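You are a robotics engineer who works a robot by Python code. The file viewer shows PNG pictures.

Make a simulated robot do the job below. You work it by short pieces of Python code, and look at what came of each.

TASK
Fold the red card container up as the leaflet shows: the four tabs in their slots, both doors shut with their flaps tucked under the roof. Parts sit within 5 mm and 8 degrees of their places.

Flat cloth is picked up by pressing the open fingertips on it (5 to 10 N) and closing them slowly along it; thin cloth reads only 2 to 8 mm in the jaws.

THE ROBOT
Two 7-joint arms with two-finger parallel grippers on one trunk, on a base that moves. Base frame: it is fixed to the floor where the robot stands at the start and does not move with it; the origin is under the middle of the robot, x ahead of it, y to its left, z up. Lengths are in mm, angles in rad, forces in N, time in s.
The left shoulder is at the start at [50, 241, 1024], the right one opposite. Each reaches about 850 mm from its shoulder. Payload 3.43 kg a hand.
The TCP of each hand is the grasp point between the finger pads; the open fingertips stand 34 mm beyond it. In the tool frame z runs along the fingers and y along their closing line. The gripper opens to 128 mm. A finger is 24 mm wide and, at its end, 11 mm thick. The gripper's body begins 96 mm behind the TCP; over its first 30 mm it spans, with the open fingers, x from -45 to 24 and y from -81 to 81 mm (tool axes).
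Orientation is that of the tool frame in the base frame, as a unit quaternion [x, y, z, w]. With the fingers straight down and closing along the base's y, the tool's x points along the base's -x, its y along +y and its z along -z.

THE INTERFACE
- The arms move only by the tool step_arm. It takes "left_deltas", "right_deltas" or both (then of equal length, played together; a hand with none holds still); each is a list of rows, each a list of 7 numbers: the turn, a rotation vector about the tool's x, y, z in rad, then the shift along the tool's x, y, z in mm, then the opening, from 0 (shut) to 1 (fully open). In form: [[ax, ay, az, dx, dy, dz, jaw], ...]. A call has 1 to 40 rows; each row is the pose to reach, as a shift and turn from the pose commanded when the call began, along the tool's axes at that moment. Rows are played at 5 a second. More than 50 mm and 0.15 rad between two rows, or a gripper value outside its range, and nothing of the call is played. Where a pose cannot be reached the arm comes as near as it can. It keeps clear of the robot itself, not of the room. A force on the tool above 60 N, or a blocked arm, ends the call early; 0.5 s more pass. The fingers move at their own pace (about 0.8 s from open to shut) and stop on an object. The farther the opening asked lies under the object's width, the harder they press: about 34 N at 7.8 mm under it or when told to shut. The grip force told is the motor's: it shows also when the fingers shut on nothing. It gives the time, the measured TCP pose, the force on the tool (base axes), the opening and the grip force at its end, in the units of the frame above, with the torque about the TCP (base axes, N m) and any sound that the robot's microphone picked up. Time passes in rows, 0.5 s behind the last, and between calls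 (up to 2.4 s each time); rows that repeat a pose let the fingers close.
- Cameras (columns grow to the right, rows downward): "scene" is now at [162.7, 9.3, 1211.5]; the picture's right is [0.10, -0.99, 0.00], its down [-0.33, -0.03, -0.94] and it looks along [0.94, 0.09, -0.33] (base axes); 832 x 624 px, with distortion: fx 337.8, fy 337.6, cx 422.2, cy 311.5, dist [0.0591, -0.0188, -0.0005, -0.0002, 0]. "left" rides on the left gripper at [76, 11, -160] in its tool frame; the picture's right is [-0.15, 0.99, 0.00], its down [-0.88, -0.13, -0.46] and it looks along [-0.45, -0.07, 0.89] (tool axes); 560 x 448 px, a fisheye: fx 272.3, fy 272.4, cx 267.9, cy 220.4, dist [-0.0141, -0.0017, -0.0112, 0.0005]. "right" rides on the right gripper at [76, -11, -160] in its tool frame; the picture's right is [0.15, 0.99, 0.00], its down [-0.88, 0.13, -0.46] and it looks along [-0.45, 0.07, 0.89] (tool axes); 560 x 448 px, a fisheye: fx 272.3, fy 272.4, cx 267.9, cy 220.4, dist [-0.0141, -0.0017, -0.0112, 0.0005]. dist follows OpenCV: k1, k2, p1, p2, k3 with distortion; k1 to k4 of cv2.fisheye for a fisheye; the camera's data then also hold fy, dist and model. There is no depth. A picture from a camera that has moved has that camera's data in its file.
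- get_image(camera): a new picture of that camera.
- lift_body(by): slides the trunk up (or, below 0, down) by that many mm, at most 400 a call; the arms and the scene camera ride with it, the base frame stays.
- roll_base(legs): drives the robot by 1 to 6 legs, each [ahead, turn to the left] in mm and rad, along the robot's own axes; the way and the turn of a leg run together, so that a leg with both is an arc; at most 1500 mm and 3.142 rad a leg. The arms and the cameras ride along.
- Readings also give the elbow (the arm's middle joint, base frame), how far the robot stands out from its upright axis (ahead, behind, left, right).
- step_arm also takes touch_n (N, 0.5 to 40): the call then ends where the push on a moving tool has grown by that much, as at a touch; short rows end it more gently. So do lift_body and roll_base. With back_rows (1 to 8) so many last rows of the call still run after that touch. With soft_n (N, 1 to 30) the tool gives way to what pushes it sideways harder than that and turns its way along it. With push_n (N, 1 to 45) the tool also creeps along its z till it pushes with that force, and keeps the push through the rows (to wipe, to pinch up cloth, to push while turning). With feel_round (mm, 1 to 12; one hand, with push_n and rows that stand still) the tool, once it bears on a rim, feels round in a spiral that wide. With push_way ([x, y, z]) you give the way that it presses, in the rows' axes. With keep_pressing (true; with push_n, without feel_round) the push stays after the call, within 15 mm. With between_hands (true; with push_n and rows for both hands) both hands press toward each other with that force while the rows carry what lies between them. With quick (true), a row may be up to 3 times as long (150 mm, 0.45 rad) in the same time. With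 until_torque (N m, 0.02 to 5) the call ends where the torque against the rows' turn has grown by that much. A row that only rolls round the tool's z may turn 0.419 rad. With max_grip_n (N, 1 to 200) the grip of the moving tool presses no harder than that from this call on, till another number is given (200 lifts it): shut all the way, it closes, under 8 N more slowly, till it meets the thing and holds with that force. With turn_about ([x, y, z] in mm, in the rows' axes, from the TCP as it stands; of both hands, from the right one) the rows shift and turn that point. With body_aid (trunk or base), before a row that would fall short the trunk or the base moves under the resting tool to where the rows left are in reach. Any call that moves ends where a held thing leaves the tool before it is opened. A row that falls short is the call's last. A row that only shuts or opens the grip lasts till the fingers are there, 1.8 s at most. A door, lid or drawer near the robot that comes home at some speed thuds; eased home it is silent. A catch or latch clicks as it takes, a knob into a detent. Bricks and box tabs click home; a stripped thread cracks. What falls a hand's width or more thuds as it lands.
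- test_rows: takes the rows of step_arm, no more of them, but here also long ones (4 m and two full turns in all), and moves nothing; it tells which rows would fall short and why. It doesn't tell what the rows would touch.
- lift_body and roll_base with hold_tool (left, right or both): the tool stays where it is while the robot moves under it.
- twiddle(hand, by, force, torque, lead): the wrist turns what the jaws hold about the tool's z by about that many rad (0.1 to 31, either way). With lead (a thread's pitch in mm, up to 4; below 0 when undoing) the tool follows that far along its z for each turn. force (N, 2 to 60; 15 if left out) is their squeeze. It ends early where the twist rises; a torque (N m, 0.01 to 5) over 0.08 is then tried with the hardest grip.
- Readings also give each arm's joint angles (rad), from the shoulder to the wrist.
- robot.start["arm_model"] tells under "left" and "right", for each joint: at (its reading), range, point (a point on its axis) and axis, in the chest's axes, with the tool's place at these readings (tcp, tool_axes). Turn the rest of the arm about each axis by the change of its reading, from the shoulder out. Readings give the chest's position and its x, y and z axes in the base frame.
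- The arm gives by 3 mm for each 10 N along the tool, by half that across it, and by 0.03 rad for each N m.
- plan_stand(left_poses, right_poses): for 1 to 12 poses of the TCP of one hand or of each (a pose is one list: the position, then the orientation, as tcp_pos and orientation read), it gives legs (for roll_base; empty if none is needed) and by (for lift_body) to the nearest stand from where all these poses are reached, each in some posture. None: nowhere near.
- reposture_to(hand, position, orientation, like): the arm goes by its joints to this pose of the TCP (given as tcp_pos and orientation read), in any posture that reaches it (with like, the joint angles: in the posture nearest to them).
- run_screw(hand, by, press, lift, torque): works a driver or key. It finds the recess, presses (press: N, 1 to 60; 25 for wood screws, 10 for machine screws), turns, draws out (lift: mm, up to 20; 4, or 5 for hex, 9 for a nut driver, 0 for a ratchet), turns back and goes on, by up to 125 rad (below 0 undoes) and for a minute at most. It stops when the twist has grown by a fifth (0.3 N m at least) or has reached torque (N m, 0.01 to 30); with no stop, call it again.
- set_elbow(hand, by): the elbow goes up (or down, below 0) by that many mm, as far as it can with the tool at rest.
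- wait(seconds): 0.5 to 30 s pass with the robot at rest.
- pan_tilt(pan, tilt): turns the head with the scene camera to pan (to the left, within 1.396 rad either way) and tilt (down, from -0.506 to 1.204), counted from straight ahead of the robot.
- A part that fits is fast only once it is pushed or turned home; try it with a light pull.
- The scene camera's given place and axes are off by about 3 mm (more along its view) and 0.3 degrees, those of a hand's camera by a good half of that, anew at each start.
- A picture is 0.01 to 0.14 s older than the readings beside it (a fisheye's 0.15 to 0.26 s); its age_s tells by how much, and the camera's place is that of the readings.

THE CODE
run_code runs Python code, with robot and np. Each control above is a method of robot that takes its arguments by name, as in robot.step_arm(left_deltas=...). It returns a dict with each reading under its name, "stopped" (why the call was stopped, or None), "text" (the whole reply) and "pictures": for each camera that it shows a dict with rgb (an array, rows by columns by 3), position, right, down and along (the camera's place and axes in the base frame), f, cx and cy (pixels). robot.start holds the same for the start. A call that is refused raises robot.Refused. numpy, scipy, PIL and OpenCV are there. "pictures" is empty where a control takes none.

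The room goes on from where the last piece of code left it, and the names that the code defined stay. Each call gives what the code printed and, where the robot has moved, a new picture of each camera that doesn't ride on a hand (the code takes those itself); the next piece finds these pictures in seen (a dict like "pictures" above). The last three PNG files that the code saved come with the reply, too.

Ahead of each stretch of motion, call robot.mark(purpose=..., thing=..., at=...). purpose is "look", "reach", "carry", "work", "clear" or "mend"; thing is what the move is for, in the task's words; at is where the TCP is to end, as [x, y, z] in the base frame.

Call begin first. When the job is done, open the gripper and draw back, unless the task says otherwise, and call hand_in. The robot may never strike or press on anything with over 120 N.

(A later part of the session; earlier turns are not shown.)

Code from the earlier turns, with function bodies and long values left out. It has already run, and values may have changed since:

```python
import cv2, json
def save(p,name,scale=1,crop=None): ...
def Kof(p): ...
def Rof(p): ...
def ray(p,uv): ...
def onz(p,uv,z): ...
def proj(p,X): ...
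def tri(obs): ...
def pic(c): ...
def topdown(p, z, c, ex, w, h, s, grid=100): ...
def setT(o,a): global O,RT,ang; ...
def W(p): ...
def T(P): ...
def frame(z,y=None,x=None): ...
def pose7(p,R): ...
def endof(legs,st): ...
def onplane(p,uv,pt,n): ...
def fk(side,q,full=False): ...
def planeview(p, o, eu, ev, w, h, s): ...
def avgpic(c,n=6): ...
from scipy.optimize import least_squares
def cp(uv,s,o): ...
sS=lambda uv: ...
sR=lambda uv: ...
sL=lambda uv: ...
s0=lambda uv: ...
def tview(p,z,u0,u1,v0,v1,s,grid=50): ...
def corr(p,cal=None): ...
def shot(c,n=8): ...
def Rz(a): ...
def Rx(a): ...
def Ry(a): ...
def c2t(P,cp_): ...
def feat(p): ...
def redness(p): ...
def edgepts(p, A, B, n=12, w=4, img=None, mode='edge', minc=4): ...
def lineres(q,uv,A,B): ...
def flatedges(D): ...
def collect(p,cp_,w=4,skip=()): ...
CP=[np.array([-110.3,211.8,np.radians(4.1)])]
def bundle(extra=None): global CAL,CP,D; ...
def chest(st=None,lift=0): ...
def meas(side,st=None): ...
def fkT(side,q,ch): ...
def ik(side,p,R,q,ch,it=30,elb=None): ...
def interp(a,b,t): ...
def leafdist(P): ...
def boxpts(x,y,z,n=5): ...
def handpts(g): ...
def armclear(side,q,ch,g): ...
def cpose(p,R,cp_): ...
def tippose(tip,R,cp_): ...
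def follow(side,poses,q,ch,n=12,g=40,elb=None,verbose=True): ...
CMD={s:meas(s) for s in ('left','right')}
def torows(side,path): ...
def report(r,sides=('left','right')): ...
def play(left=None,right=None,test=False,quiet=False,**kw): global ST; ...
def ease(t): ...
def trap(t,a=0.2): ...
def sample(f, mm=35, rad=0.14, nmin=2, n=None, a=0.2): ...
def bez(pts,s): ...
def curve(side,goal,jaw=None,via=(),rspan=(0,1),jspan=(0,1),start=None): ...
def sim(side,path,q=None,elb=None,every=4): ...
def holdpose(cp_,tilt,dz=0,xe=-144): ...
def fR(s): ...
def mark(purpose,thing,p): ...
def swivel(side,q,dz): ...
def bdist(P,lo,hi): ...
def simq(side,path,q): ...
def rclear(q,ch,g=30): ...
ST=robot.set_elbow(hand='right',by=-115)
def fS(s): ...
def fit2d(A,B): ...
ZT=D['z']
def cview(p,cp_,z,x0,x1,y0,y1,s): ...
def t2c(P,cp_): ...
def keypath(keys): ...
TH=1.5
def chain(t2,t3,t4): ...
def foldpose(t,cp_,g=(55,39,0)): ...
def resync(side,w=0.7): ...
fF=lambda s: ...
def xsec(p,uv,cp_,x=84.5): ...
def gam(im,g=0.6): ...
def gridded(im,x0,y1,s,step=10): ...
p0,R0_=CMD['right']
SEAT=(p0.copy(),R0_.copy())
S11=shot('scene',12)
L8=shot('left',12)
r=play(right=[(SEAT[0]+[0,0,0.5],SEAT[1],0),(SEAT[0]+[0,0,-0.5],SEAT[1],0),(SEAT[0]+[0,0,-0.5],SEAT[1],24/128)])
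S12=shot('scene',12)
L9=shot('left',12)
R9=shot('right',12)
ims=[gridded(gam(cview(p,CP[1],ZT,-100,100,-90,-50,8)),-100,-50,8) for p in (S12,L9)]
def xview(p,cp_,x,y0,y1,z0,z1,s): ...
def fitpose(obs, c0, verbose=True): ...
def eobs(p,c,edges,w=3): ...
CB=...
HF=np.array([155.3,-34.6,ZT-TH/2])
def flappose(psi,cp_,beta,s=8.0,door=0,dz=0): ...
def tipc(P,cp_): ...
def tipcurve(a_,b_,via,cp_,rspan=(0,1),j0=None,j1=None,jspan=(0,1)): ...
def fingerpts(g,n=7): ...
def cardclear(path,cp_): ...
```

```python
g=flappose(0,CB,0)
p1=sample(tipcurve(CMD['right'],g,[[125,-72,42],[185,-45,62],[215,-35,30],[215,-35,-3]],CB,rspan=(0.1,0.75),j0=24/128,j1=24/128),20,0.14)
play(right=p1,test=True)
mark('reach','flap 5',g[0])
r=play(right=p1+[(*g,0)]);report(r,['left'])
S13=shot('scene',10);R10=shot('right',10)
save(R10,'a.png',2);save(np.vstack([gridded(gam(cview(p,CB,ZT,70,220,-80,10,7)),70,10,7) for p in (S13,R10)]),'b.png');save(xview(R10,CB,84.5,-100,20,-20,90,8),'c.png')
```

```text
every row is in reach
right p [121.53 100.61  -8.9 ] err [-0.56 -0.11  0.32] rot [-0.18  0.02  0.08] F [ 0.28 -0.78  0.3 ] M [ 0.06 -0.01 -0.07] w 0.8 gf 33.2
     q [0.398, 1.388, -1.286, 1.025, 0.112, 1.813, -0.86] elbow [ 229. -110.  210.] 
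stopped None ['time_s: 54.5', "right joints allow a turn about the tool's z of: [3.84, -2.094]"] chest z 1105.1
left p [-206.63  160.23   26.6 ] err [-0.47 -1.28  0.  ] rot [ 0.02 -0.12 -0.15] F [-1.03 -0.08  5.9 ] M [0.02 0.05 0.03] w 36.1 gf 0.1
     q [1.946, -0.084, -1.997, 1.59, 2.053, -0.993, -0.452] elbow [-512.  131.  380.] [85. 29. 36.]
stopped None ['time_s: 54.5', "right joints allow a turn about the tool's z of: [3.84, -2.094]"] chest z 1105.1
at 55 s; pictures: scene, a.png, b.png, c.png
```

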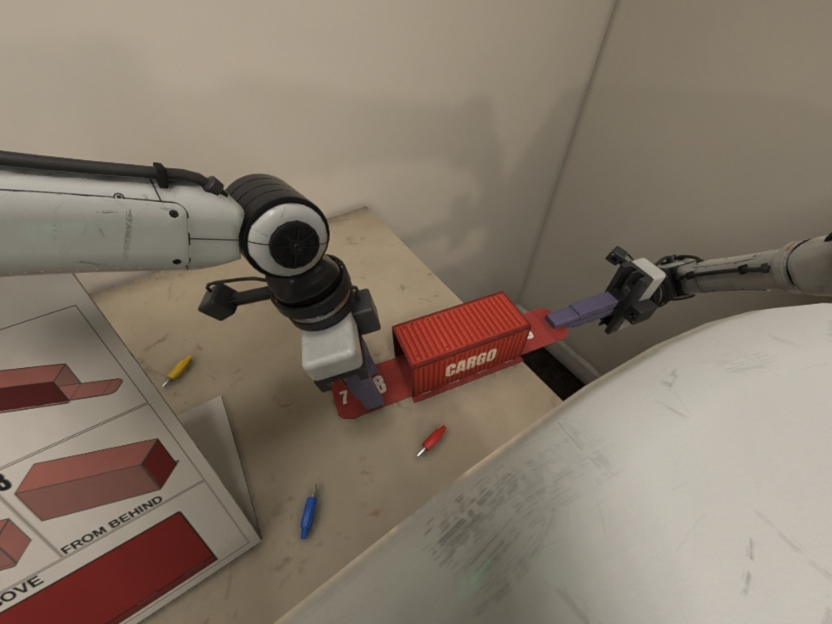

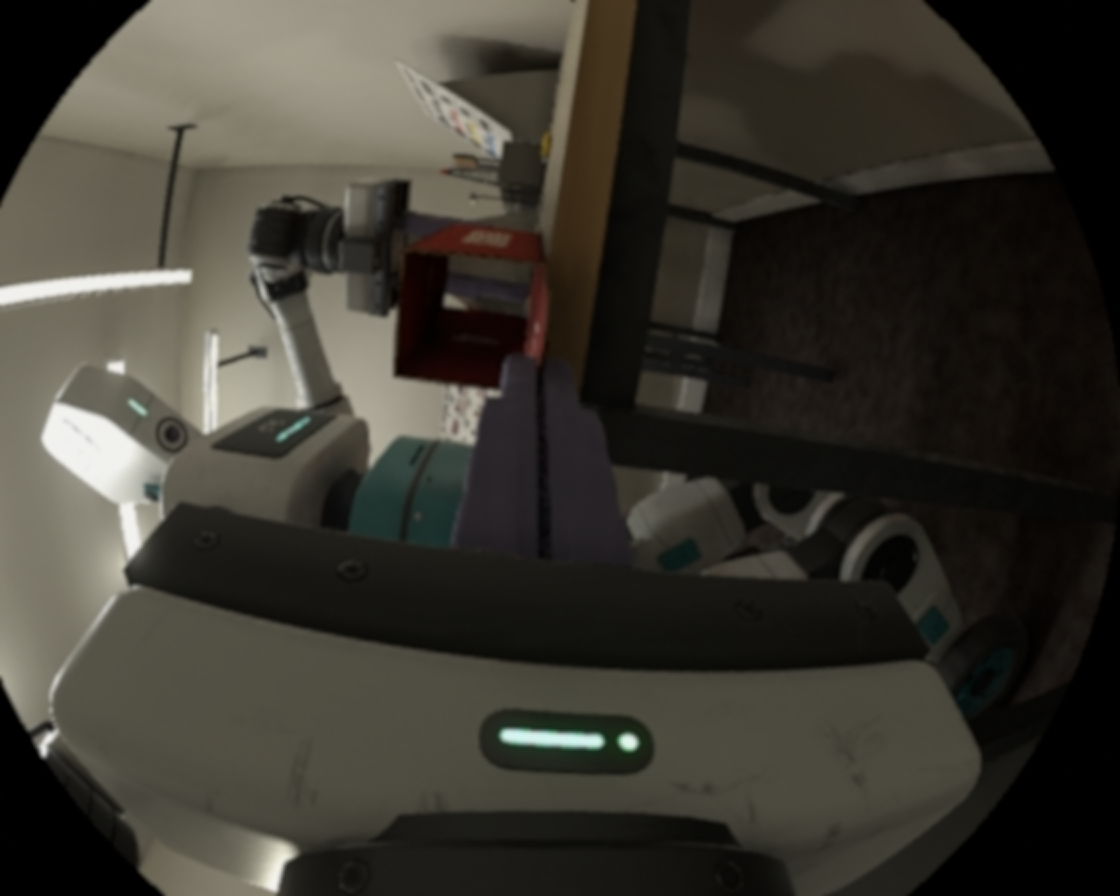

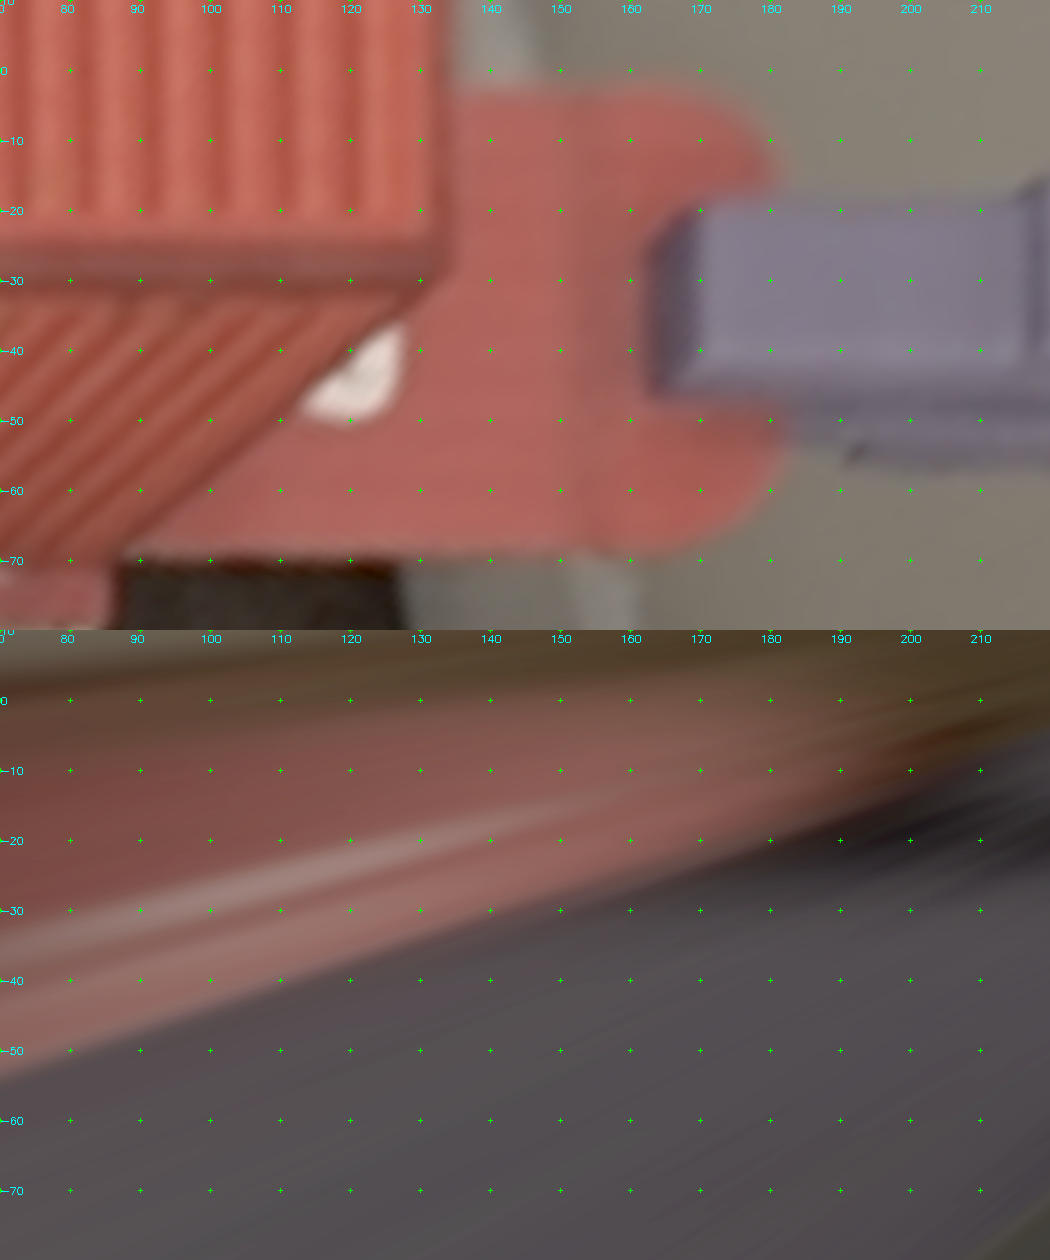

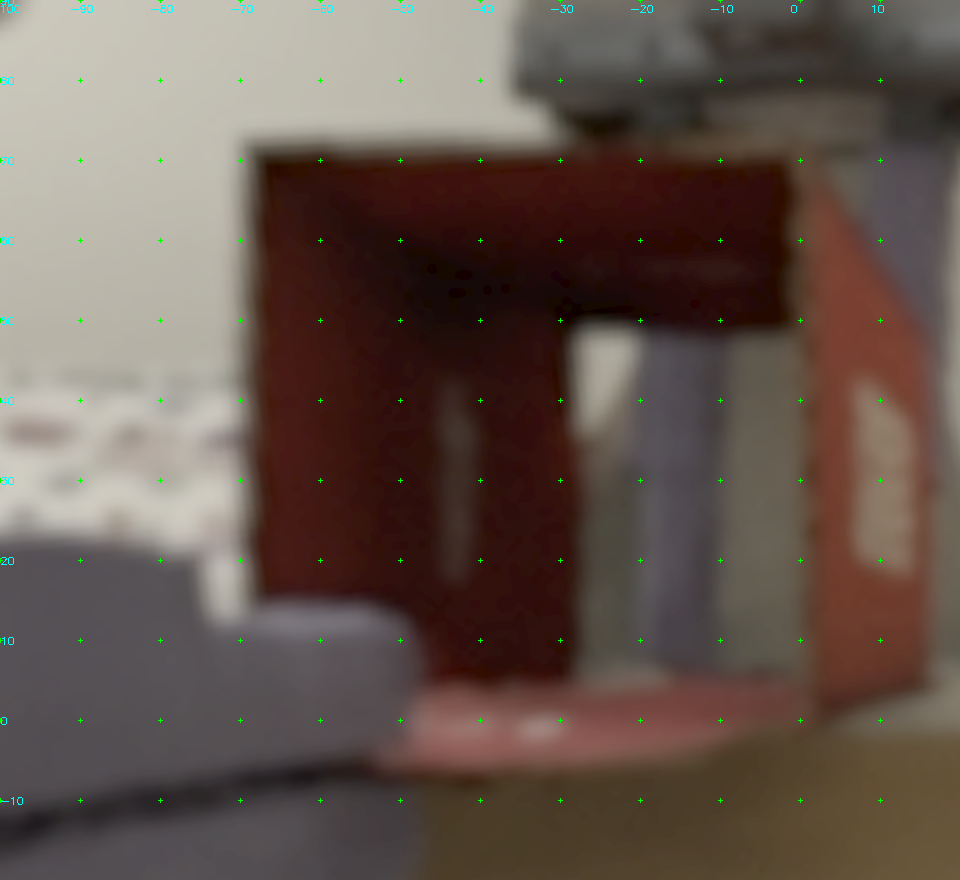

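```python
HF=np.array([154.5,-34.6,ZT-TH/2])
p2=sample(lambda s:(*flappose(102*s,CB,0,8.8),0),20,0.12)
play(right=p2,test=True)
mark('work','flap 5',p2[-1][0])
r=play(right=p2);report(r,['left'])
S14=shot('scene',10);R11=shot('right',10)
def yview(p,cp_,y,x0,x1,z0,z1,s):
    R=Rz(cp_[2]);return gridded(gam(planeview(corr(p),c2t([x0,y,ZT+z1],cp_),R[:,0],[0,0,-1],x1-x0,z1-z0,s)),x0,z1,s)
assert not r['stopped']
mark('clear','flap 5',p2[-1][0])
r=play(right=[(*CMD['right'],36/128)])
S15=shot('scene',10);R12=shot('right',10)
cr=lambda p,c,s:cv2.resize(gam(p['rgb'],0.75)[c[1]:c[3],c[0]:c[2]],None,fx=s,fy=s,interpolation=cv2.INTER_CUBIC)
save(np.hstack([cr(p,(490,275,590,375),8) for p in (S14,S15)]),'a.png')
save(np.hstack([cr(p,(170,110,330,290),5) for p in (R11,R12)]),'b.png')
save(np.vstack([np.hstack([yview(p,CB,-67.6,110,190,-15,40,9) for p in (S14,S15)]),np.hstack([yview(p,CB,-1.6,110,190,-15,40,9) for p in (R11,R12)])]),'c.png')
```

```text
every row is in reach
right p [ 72.28 110.37  32.6 ] err [ 1.    0.07 -0.05] rot [-0.09 -0.45 -0.1 ] F [ 3.47 -1.06 -0.4 ] M [ 0.2  -0.13  0.04] w 0.8 gf 33.8
     q [-0.335, 2.309, -0.035, 2.3, -1.395, 0.991, 1.016] elbow [156. -59. 464.] 
stopped None ['time_s: 58.6', "right joints allow a turn about the tool's z of: [2.094, -4.014]"] chest z 1105.5
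left p [-206.1   162.14   27.  ] err [0.06 0.64 0.4 ] rot [ 0.    0.11 -0.26] F [-1.28  0.47  4.5 ] M [-0.01  0.07 -0.05] w 36.1 gf 0.0
     q [1.943, -0.086, -1.995, 1.587, 2.049, -0.997, -0.454] elbow [-515.  133.  378.] [85. 30. 37.]
stopped None ['time_s: 58.6', "right joints allow a turn about the tool's z of: [2.094, -4.014]"] chest z 1105.5
right p [ 71.15 111.17  31.6 ] err [-0.14  0.87 -1.05] rot [ 0.03  0.17 -0.03] F [ 0.14 -0.03  0.  ] M [0.   0.01 0.02] w 36.0 gf 0.1
     q [-0.33, 2.302, -0.037, 2.295, -1.386, 0.991, 1.002] elbow [161. -59. 462.] 
stopped None ['time_s: 59.3', "right joints allow a turn about the tool's z of: [2.094, -4.014]"] chest z 1105.5
at 59 s; pictures: scene, a.png, b.png, c.png
```

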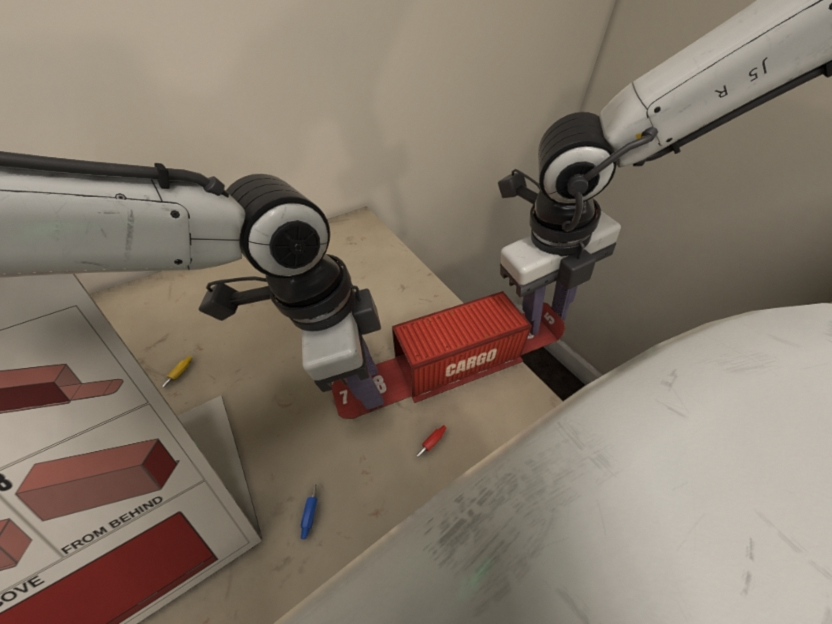

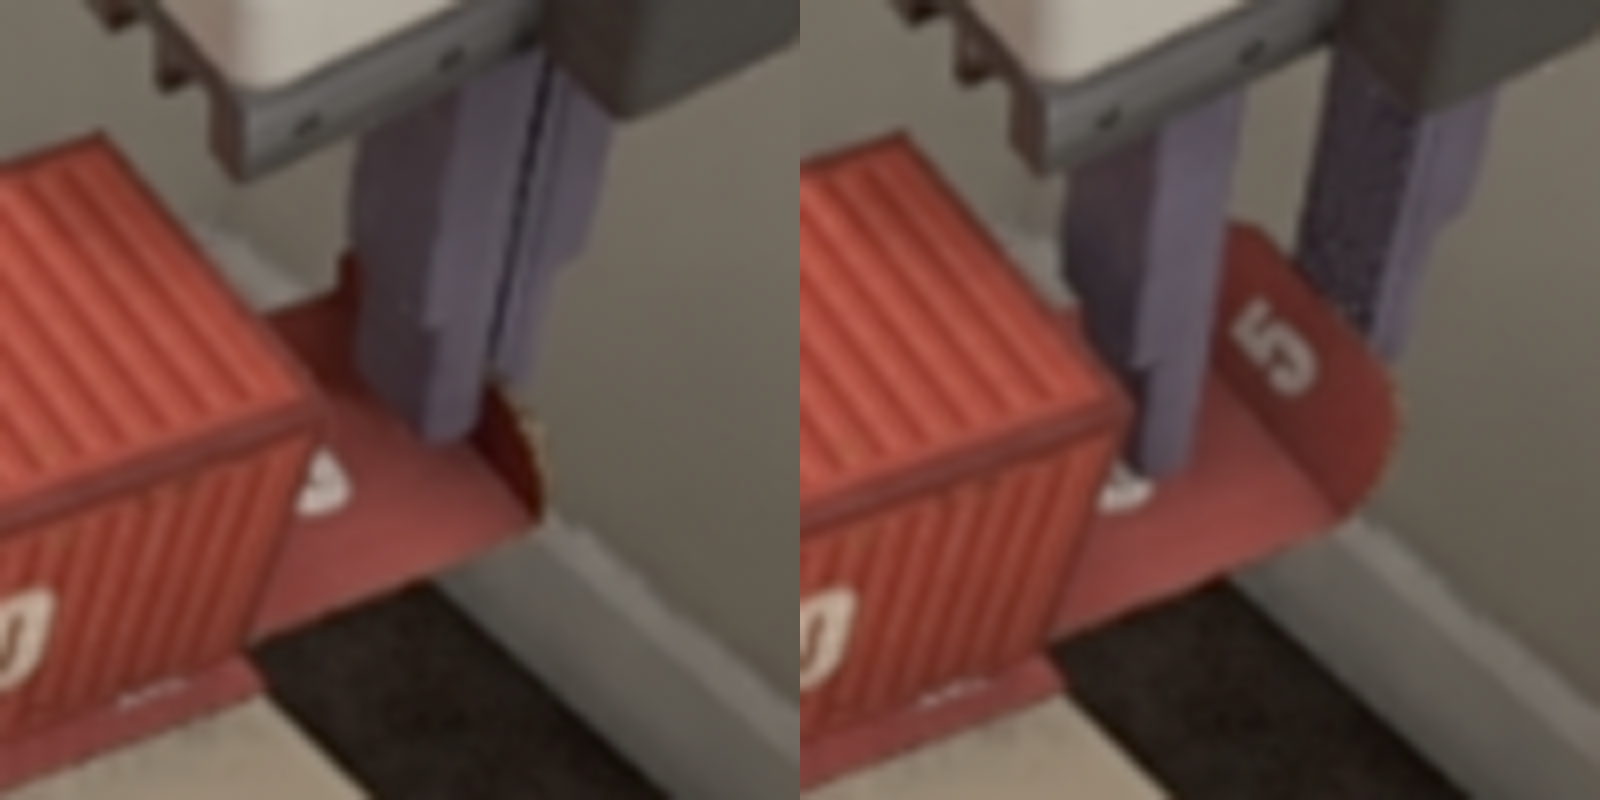

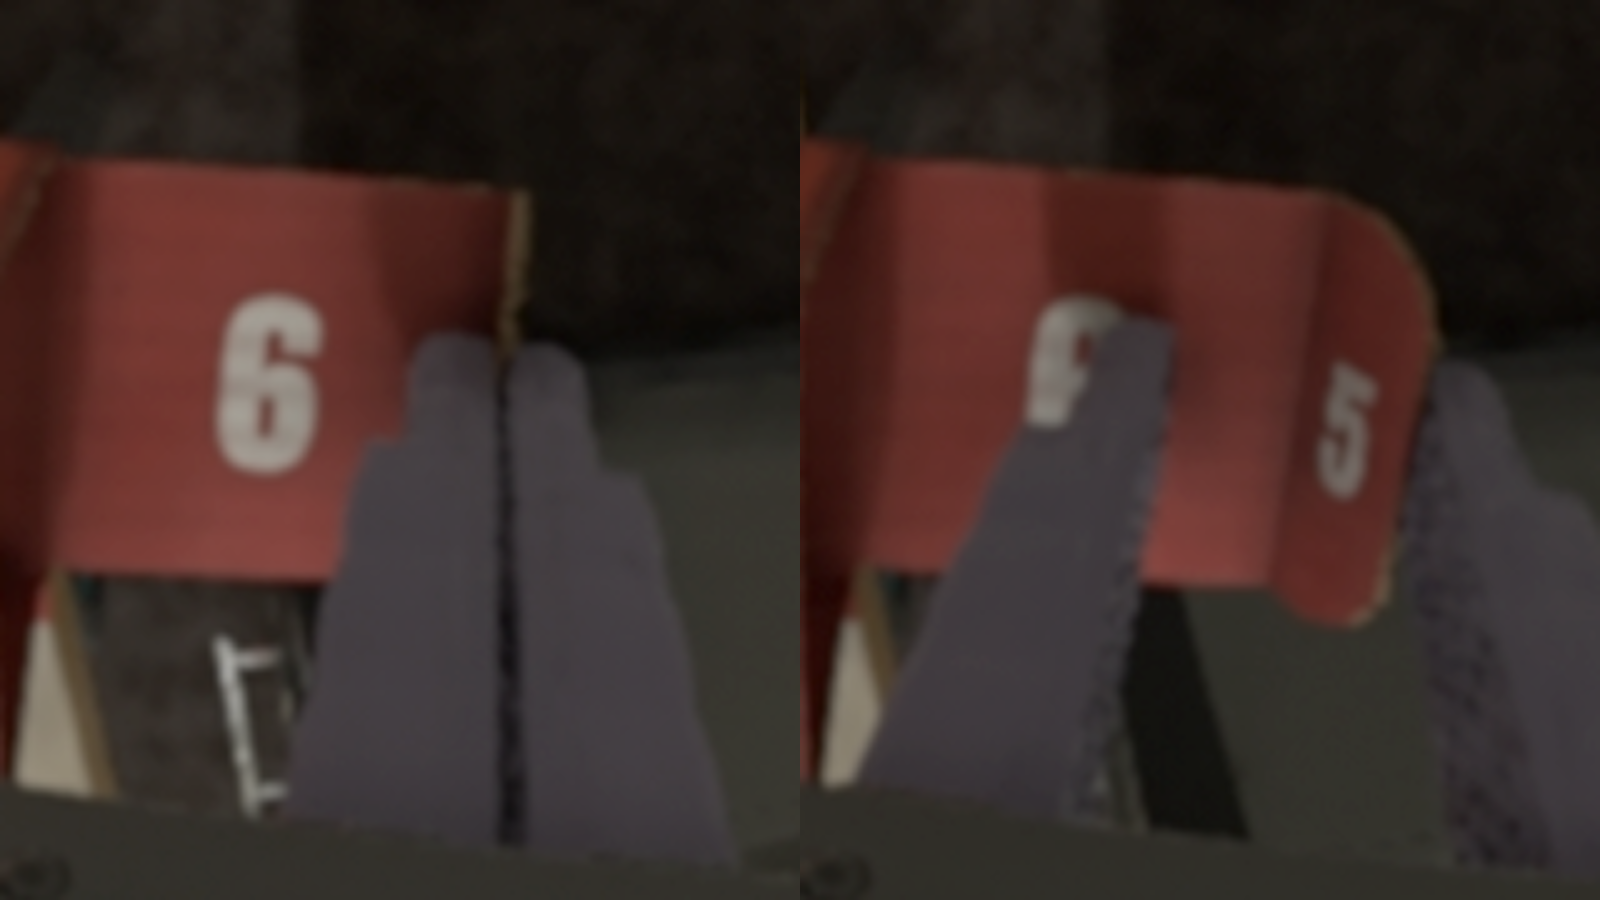

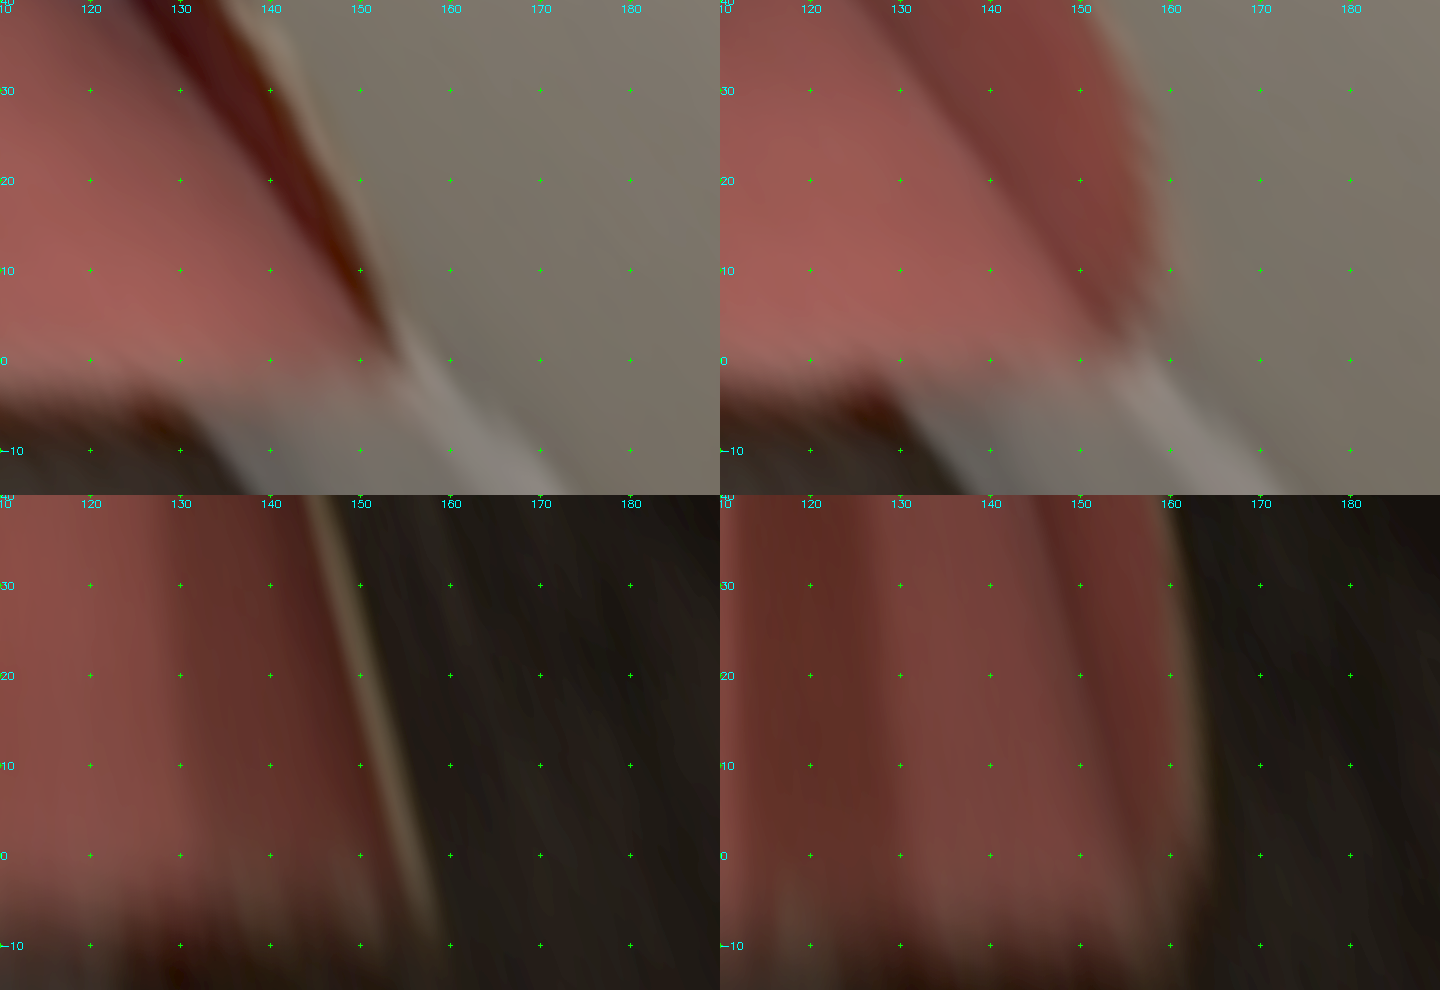

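```python
XD=84.5;LD=70.0;LF=27.5;ZH=-0.75;ZR=71.0
def doormodel(th,psi):
    h=np.array([XD,0,ZH]);d=np.array([np.cos(np.radians(th)),0,np.sin(np.radians(th))]);f=np.array([np.cos(np.radians(th+psi)),0,np.sin(np.radians(th+psi))])
    Y=lambda y:np.array([0,y,0]);K=h+LD*d
    door=[h+Y(-1.6),K+Y(-1.6),K+Y(-67.6),h+Y(-67.6)]
    prof=[(0,0),(11.5,0),(22,4.5),(27.5,12.5)]
    flap=[K+s*f+Y(-1.6-w) for s,w in prof]+[K+s*f+Y(-67.6+w) for s,w in prof[::-1]]
    return np.array(door),np.array(flap)
def overlay(p,cp_,th,psi,c,s,box=True,g=0.7):
    im=cv2.resize(gam(p['rgb'],g)[c[1]:c[3],c[0]:c[2]],None,fx=s,fy=s,interpolation=cv2.INTER_CUBIC).copy();q=corr(p)
    polys=[(x,col) for x,col in zip(doormodel(th,psi),[(0,255,0),(0,255,255)])] if th is not None else []
    if box: polys+=[(np.array([[84.5,0.5,0],[84.5,0.5,ZR],[84.5,-69.6,ZR],[84.5,-69.6,0]]),(255,255,0)),(np.array([[84.5,0.5,ZR],[-84.5,0.5,ZR],[-84.5,-69.6,ZR],[84.5,-69.6,ZR]]),(255,255,0)),(np.array([[84.5,-69.6,0],[84.5,-78.3,0],[-84.5,-78.3,0],[-84.5,-69.6,0]]),(255,255,0))]
    for P,col in polys:
        X=np.concatenate([np.linspace(a_,b_,8) for a_,b_ in zip(P[:-1],P[1:])])
        uv=(proj(q,W(c2t(X+[0,0,ZT],cp_)))-c[:2]+0.5)*s-0.5
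        cv2.polylines(im,[np.round(uv*16).astype(np.int32)],False,col,1,cv2.LINE_AA,4)
    return im
save(np.hstack([overlay(R12,CB,0,a_,(170,110,330,290),5) for a_ in (70,74)]),'a.png')
save(np.hstack([overlay(S15,CB,0,a_,(490,275,590,375),8) for a_ in (70,74)]),'b.png')
save(np.hstack([overlay(R11,CB,0,102,(110,100,330,290),6)]),'c.png')
```

```text
at 59 s; pictures: a.png, b.png, c.png
```

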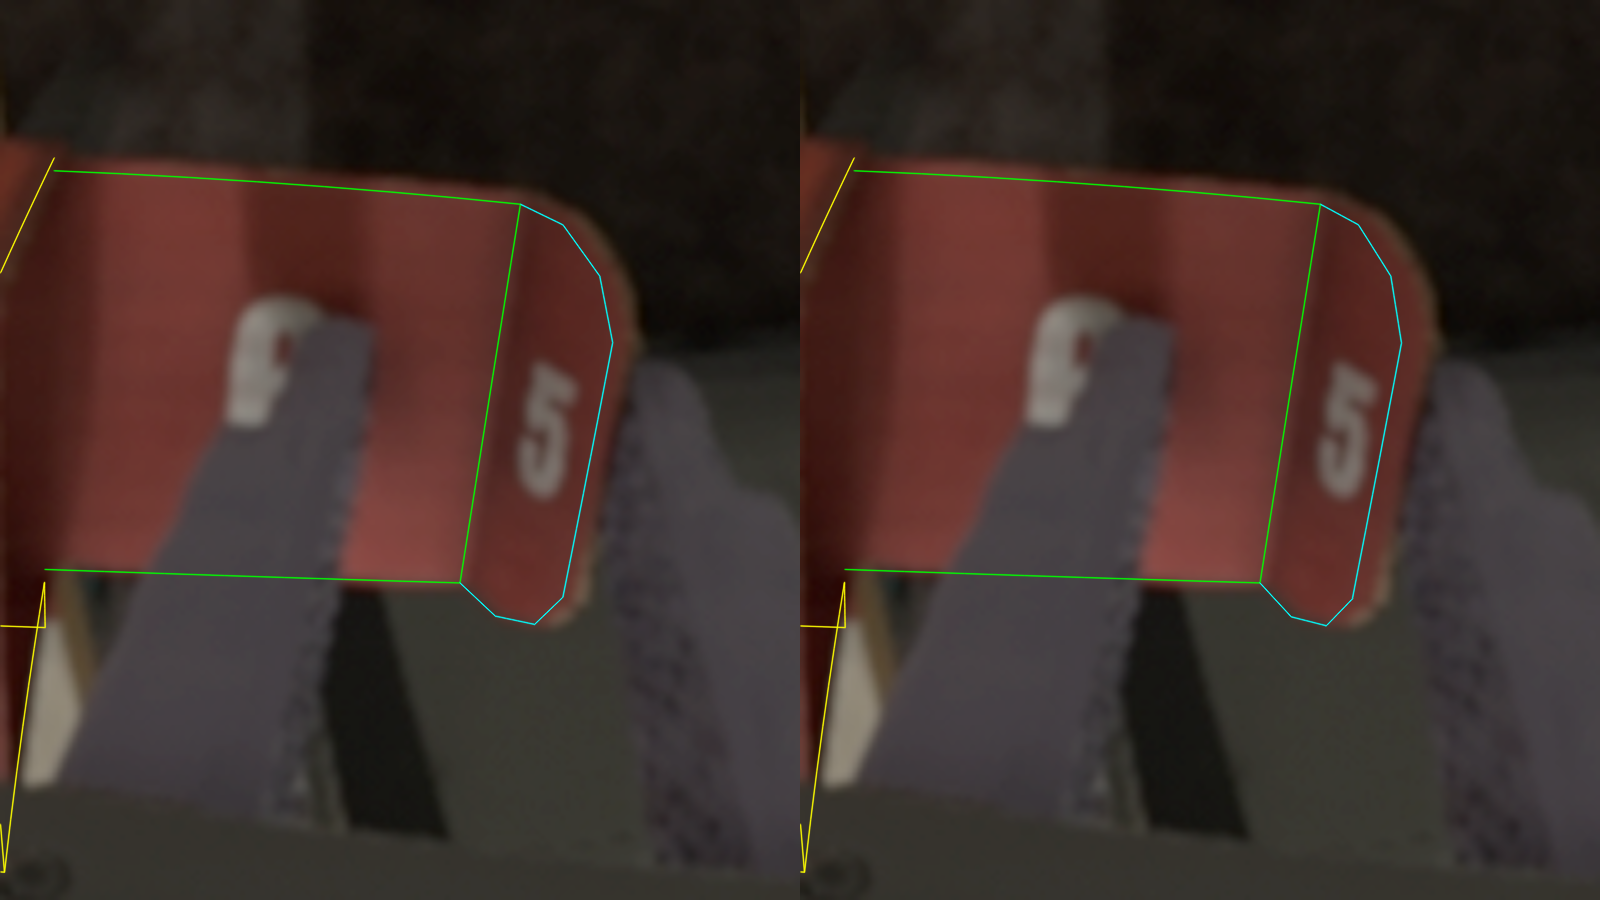

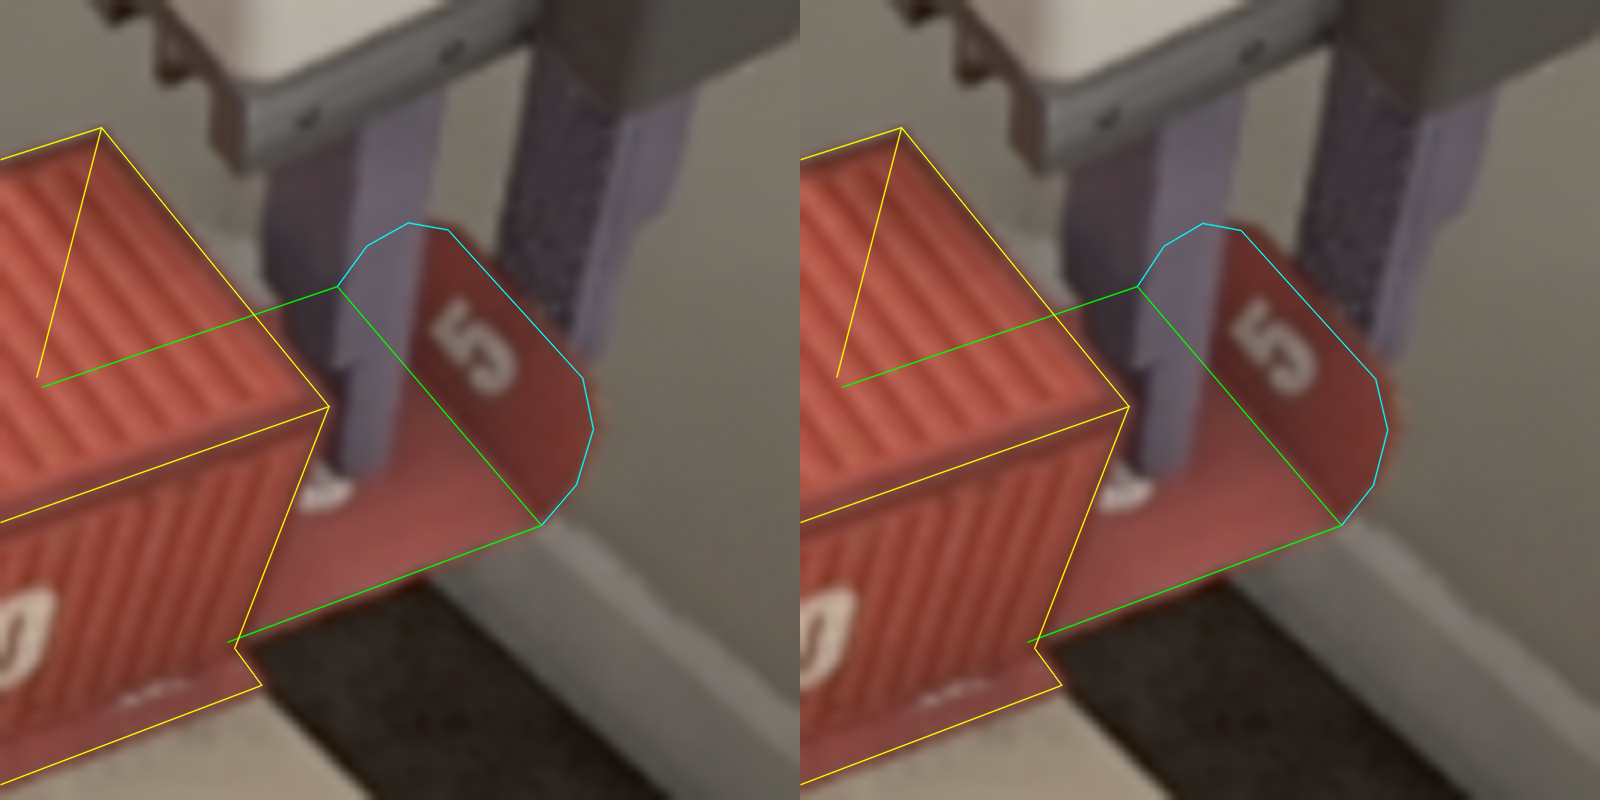

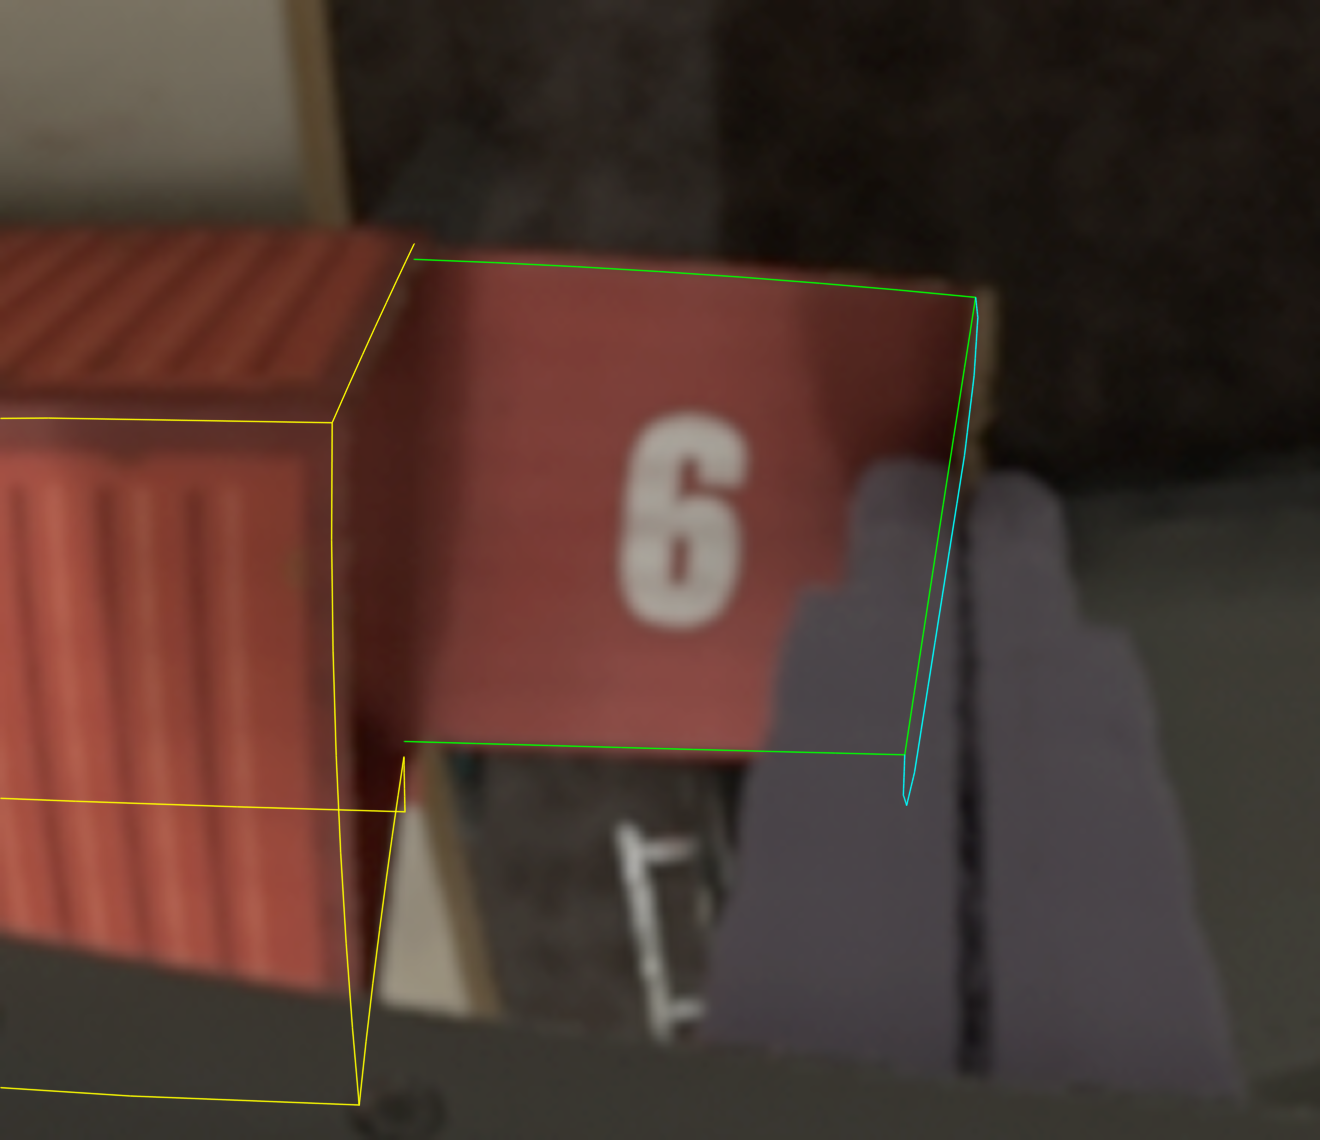

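```python
CB=CB+np.r_[(Rz(CB[2])@[1.0,0.4,0])[:2],0];LD=69.5
G=36.0
def ppose(x,z,pitch,cp_,y=-34.6):
    return tippose([x,y,ZT+z],Ry(-np.radians(pitch))@frame([-1,0,0],x=[0,1,0]),cp_)
def ev2(a): return np.array([np.cos(np.radians(a)),np.sin(np.radians(a))])
def fromA(th,rho,pitch,gap=0):
    A=np.array([XD,ZH])+rho*ev2(th)+(0.75+gap)*ev2(th-90);c=A+G/2*ev2(pitch+90);return [c[0],c[1],pitch]
def cradle(th,psi,s2):
    h=np.array([XD,ZH]);B=h+LD*ev2(th)+s2*ev2(th+psi)+0.75*ev2(th+psi-90)
    o=h+0.75*ev2(th-90);t=(B-o)@ev2(th);d=(B-o)@ev2(th+90);rho=t-np.sqrt(G*G-d*d);A=o+rho*ev2(th)
    c=(A+B)/2;return [c[0],c[1],np.degrees(np.arctan2(*(B-A)[::-1]))-90]
def rest2d(x,z,pitch,psi0=67):
    # door and flap angles that the two fingers leave
    c=np.array([x,z]);A=c-G/2*ev2(pitch+90);B=c+G/2*ev2(pitch+90);h=np.array([XD,ZH])
    th=max(0,max(np.degrees(np.arctan2(*(P-h)[::-1])+np.arcsin(0.75/np.linalg.norm(P-h))) for P in (A,A-11*ev2(pitch+90))))
    K=h+LD*ev2(th);d=np.linalg.norm(B-K);psi=psi0
    if d<LF: psi=max(psi0,(np.degrees(np.arctan2(*(B-K)[::-1])+np.arcsin(min(1,0.75/d)))-th)%360 if (B-K)@ev2(th+90)>0 else 0)
    tip=K+LF*ev2(th+psi)
    return th,psi,tip,A,B,d
SW=keypath([(152.7,7.9,102),(156,10,70),(156,11,35),(152,12,10),fromA(0,61,0,4)])
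def lgrip(cp_,x=33,z=46): return tippose([x,-34.6,ZT+z],frame([0,0,-1],x=[-1,0,0]),cp_)
resync('left',0.5)
pr=sample(lambda s:(*ppose(*SW(s),CB),G/128),15,0.12)
pl=sample(tipcurve(CMD['left'],lgrip(CB),[[-128,-35,105],[-60,-35,115],[33,-35,100]],CB,rspan=(0.05,0.5),j0=36/128,j1=100/128,jspan=(0.04,0.3)),n=len(pr))
print(len(pr));ql=sim('left',pl);print(cardclear(pl,CB))
Q,E=simq('right',pr,ST['right_joint angles']);print(E.max(),min(rclear(x,chest()) for x in Q),Q[-1])
C1=keypath([fromA(0,61,0,4),fromA(15,61,0),fromA(30,61,0),fromA(43,60,0),fromA(55,54,0),cradle(62,62,21),cradle(63,75,19),cradle(63.5,90,18),cradle(64,105.5,18)])
for s in np.linspace(0,1,21):
    th,psi,tip,A,B,d=rest2d(*C1(s));print(C1(s),'th %.1f psi %.1f'%(th,psi),'tip',tip,'B',B,'s2 %.1f'%d)
pc=sample(lambda s:(*ppose(*C1(s),CB),G/128),8,0.06);Q2,E=simq('right',pc,Q[-1]);print(len(pc),E.max(),min(rclear(x,chest()) for x in Q2),Q2[-1])
def turnpath(c0,c1,lift=38):
    m0=c2t([0,-34.6,0],c0);m1=c2t([0,-34.6,0],c1)
    def f(s):
        t=float(np.clip((s-0.06)/0.88,0,1));yaw=c0[2]+(c1[2]+np.pi-c0[2])*t;m=m0+(m1-m0)*t;o=m-Rz(yaw)@[0,-34.6,0]
        p,R=lgrip([o[0],o[1],yaw]);return p+[0,0,lift*min(np.sin(min(1,s/0.12)*np.pi/2),np.sin(min(1,(1-s)/0.12)*np.pi/2))],R,0
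    return f
pt=sample(turnpath(CB,CB),15,0.14);print(len(pt));sim('left',pt,ql)
```

```text
18
0 [-206.  162.   30.] [ 1.94 -0.08 -1.99  1.58  2.05 -1.   -0.46] e0.000 elb [-515.  130.  380.] [85. 29. 36.] zmin -5.0
4 [-190.  159.   85.] [ 2.04 -0.14 -1.91  1.5   2.14 -1.14 -0.42] e0.000 elb [-498.  116.  407.] [115.  74.  69.] zmin 50.0
8 [-138.  150.  121.] [ 2.1  -0.36 -1.86  1.23  2.22 -1.32 -0.36] e0.000 elb [-432.   90.  414.] [136. 122. 140.] zmin 86.0
10 [-106.  144.  123.] [ 1.96 -0.4  -1.71  1.07  2.01 -1.46 -0.23] e0.147 elb [-419.  100.  378.] [103. 102. 155.] zmin 89.0
11 [-90. 141. 120.] [ 1.96 -0.4  -1.72  1.01  2.01 -1.44 -0.18] e0.285 elb [-419.  100.  378.] [103. 100. 150.] zmin 86.0
12 [-75. 138. 116.] [ 1.96 -0.4  -1.73  0.97  2.01 -1.42 -0.13] e0.406 elb [-419.  101.  377.] [102.  98. 147.] zmin 82.0
13 [-61. 135. 108.] [ 1.95 -0.4  -1.75  0.94  2.01 -1.4  -0.1 ] e0.503 elb [-419.  101.  375.] [100.  94. 144.] zmin 74.0
14 [-48. 133.  98.] [ 1.94 -0.4  -1.78  0.95  2.01 -1.36 -0.06] e0.549 elb [-419.  103.  371.] [ 96.  88. 141.] zmin 64.0
15 [-40. 132.  84.] [ 1.59 -0.4  -1.37  0.96  1.45 -1.63  0.01] e0.561 elb [-419.  120.  286.] [ 34.  35. 139.] zmin 50.0
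16 [-38. 131.  75.] [ 1.57 -0.4  -1.39  0.91  1.45 -1.65  0.04] e0.660 elb [-419.  120.  278.] [ 31.  27. 131.] zmin 41.0
17 [-38. 131.  72.] [ 1.56 -0.4  -1.4   0.9   1.45 -1.65  0.04] e0.674 elb [-419.  120.  275.] [ 29.  25. 131.] zmin 38.0
min clr [29. 25. 36.]
[33. 33. 29. 24. 18. 10. 16. 22. 26. 28. 28. 26. 22. 17. 14. 14. 14. 14.]
6.271500727231072e-05 28.743611908988463 [ 0.51  1.44 -1.41  1.14  0.14  1.74 -0.87]
[145.5  12.5   0. ] th 0.0 psi 67.0 tip [164.75  24.56] B [145.5  30.5] s2 32.4
[145.38  17.     0.  ] th 0.5 psi 67.0 tip [164.54  25.22] B [145.38  35.  ] s2 36.2
[145.06  21.42   0.  ] th 4.6 psi 67.0 tip [162.43  30.99] B [145.06  39.42] s2 35.6
[144.57  25.78   0.  ] th 8.8 psi 67.0 tip [159.94  36.53] B [144.57  43.78] s2 35.0
[143.97  30.06   0.  ] th 12.9 psi 67.0 tip [157.1   41.79] B [143.97  48.06] s2 34.4
[143.21  34.29   0.  ] th 16.9 psi 67.0 tip [153.93  46.78] B [143.21  52.29] s2 33.8
[141.88  38.51   0.  ] th 21.0 psi 67.0 tip [150.31  51.68] B [141.88  56.51] s2 33.2
[140.07  42.62   0.  ] th 25.2 psi 67.0 tip [146.29  56.37] B [140.07  60.62] s2 32.6
[138.03  46.51   0.  ] th 29.4 psi 67.0 tip [142.02  60.66] B [138.03  64.51] s2 32.0
[135.76  50.35   0.  ] th 33.6 psi 67.0 tip [137.38  64.7 ] B [135.76  68.35] s2 31.4
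[133.    54.14   0.  ] th 38.0 psi 67.0 tip [132.19  68.57] B [133.    72.14] s2 30.8
[129.84  57.07   0.  ] th 42.0 psi 67.0 tip [127.2   71.75] B [129.84  75.07] s2 30.0
[126.2   58.82   0.  ] th 45.6 psi 67.0 tip [122.51  74.32] B [126.2   76.82] s2 28.7
[121.84  60.23   0.  ] th 49.8 psi 67.0 tip [117.    76.86] B [121.84  78.23] s2 27.0
[117.37  61.     0.  ] th 53.9 psi 67.0 tip [111.37  78.99] B [117.37  79.  ] s2 25.0
[113.11  61.     0.73] th 57.4 psi 67.0 tip [106.37  80.5 ] B [112.88  79.  ] s2 23.0
[108.97  60.72   2.93] th 60.6 psi 67.0 tip [101.87  81.58] B [108.05  78.69] s2 21.7
[105.72  59.34   4.23] th 62.7 psi 67.0 tip [98.74 82.18] B [104.39  77.29] s2 20.2
[103.18  55.42   4.77] th 63.2 psi 78.7 tip [94.23 78.25] B [101.68  73.36] s2 18.6
[100.93  51.63   4.88] th 63.6 psi 92.1 tip [90.39 72.83] B [99.4  69.57] s2 18.0
[98.83 47.79  4.55] th 64.0 psi 105.5 tip [87.93 66.73] B [97.4  65.73] s2 18.0
14 9.29449355213031e-05 30.376617376847555 [ 0.57  1.61 -1.36  1.49  0.1   1.49 -0.78]
29
0 [-38. 131.  74.] [ 1.56 -0.4  -1.4   0.9   1.45 -1.65  0.04] e0.674 elb [-419.  120.  276.] [ 29.  25. 130.] zmin 40.0
1 [-38. 131.  82.] [ 1.57 -0.4  -1.38  0.91  1.45 -1.66  0.04] e0.658 elb [-419.  120.  279.] [ 31.  27. 131.] zmin 48.0
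2 [-38. 131.  95.] [ 1.6  -0.4  -1.34  1.    1.45 -1.65  0.  ] e0.543 elb [-420.  120.  287.] [ 35.  38. 142.] zmin 61.0
3 [-38. 135. 107.] [ 1.96 -0.4  -1.79  1.12  2.05 -1.3  -0.02] e0.345 elb [-419.  101.  377.] [102.  97. 153.] zmin 73.0
4 [-38. 140. 110.] [ 1.96 -0.4  -1.79  1.05  2.05 -1.33  0.13] e0.413 elb [-419.  101.  376.] [100.  94. 149.] zmin 76.0
5 [-38. 144. 110.] [ 1.95 -0.4  -1.79  1.07  2.05 -1.32  0.25] e0.378 elb [-419.  102.  375.] [100.  93. 152.] zmin 76.0
6 [-40. 149. 110.] [ 1.95 -0.4  -1.79  1.07  2.05 -1.32  0.36] e0.352 elb [-419.  102.  375.] [ 99.  93. 157.] zmin 76.0
7 [-41. 153. 110.] [ 1.95 -0.4  -1.79  1.07  2.05 -1.32  0.48] e0.330 elb [-419.  102.  374.] [ 99.  93. 163.] zmin 76.0
8 [-44. 157. 110.] [ 1.95 -0.4  -1.79  1.07  2.05 -1.32  0.6 ] e0.313 elb [-419.  102.  374.] [ 98.  92. 171.] zmin 76.0
9 [-47. 160. 110.] [ 1.95 -0.4  -1.79  1.07  2.05 -1.33  0.73] e0.299 elb [-419.  102.  373.] [ 98.  92. 169.] zmin 76.0
10 [-50. 163. 110.] [ 1.94 -0.4  -1.79  1.06  2.05 -1.33  0.85] e0.287 elb [-419.  103.  373.] [ 97.  91. 166.] zmin 76.0
11 [-54. 166. 110.] [ 1.94 -0.4  -1.79  1.06  2.05 -1.34  0.98] e0.277 elb [-419.  103.  372.] [ 97.  90. 166.] zmin 76.0
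12 [-58. 168. 110.] [ 1.94 -0.4  -1.79  1.05  2.05 -1.35  1.11] e0.270 elb [-419.  103.  371.] [ 96.  89. 167.] zmin 76.0
13 [-62. 169. 110.] [ 1.94 -0.4  -1.79  1.04  2.05 -1.36  1.24] e0.266 elb [-419.  103.  371.] [ 96.  88. 169.] zmin 76.0
14 [-67. 170. 110.] [ 1.93 -0.4  -1.8   1.02  2.05 -1.37  1.38] e0.266 elb [-419.  103.  370.] [ 95.  87. 165.] zmin 76.0
15 [-71. 170. 110.] [ 1.93 -0.4  -1.8   1.01  2.05 -1.38  1.52] e0.270 elb [-419.  104.  370.] [ 95.  87. 157.] zmin 76.0
16 [-76. 170. 110.] [ 1.93 -0.4  -1.8   0.99  2.05 -1.39  1.66] e0.277 elb [-419.  104.  370.] [ 95.  86. 152.] zmin 76.0
17 [-80. 169. 110.] [ 1.93 -0.4  -1.8   0.98  2.05 -1.4   1.8 ] e0.280 elb [-419.  103.  370.] [ 95.  86. 150.] zmin 76.0
18 [-85. 167. 110.] [ 1.94 -0.4  -1.79  0.97  2.05 -1.41  1.94] e0.276 elb [-419.  103.  371.] [ 96.  88. 151.] zmin 76.0
19 [-89. 165. 110.] [ 1.94 -0.4  -1.79  0.98  2.05 -1.41  2.08] e0.264 elb [-419.  103.  373.] [ 97.  89. 155.] zmin 76.0
20 [-92. 162. 110.] [ 1.95 -0.4  -1.78  0.99  2.05 -1.41  2.22] e0.246 elb [-419.  102.  374.] [ 99.  91. 161.] zmin 76.0
21 [-96. 159. 110.] [ 1.95 -0.4  -1.78  1.01  2.05 -1.41  2.37] e0.225 elb [-419.  101.  376.] [100.  94. 170.] zmin 76.0
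22 [-98. 155. 110.] [ 1.96 -0.4  -1.78  1.03  2.05 -1.41  2.51] e0.204 elb [-419.  101.  377.] [102.  96. 180.] zmin 76.0
23 [-101.  151.  110.] [ 1.96 -0.4  -1.77  1.05  2.05 -1.41  2.65] e0.185 elb [-419.  100.  378.] [103.  98. 192.] zmin 76.0
24 [-102.  147.  107.] [ 1.97 -0.4  -1.77  1.07  2.05 -1.4   2.8 ] e0.164 elb [-419.  100.  379.] [103.  99. 202.] zmin 73.0
25 [-103.  144.   95.] [ 1.74 -0.4  -1.54  1.08  1.71 -1.58  2.97] e0.182 elb [-419.  116.  323.] [ 56.  61. 208.] zmin 61.0
26 [-103.  144.   82.] [ 1.78 -0.4  -1.66  1.09  1.82 -1.5   2.97] e0.177 elb [-419.  114.  332.] [ 63.  63. 204.] zmin 48.0
27 [-103.  144.   74.] [ 1.78 -0.4  -1.68  1.09  1.82 -1.48  2.97] e0.173 elb [-419.  115.  330.] [ 61.  61. 204.] zmin 40.0
28 [-103.  144.   72.] [ 1.77 -0.4  -1.68  1.09  1.82 -1.47  2.98] e0.172 elb [-419.  115.  329.] [ 61.  60. 203.] zmin 38.0
min clr [ 29.  25. 130.]
at 59 s; pictures: none, as the robot has not moved
```

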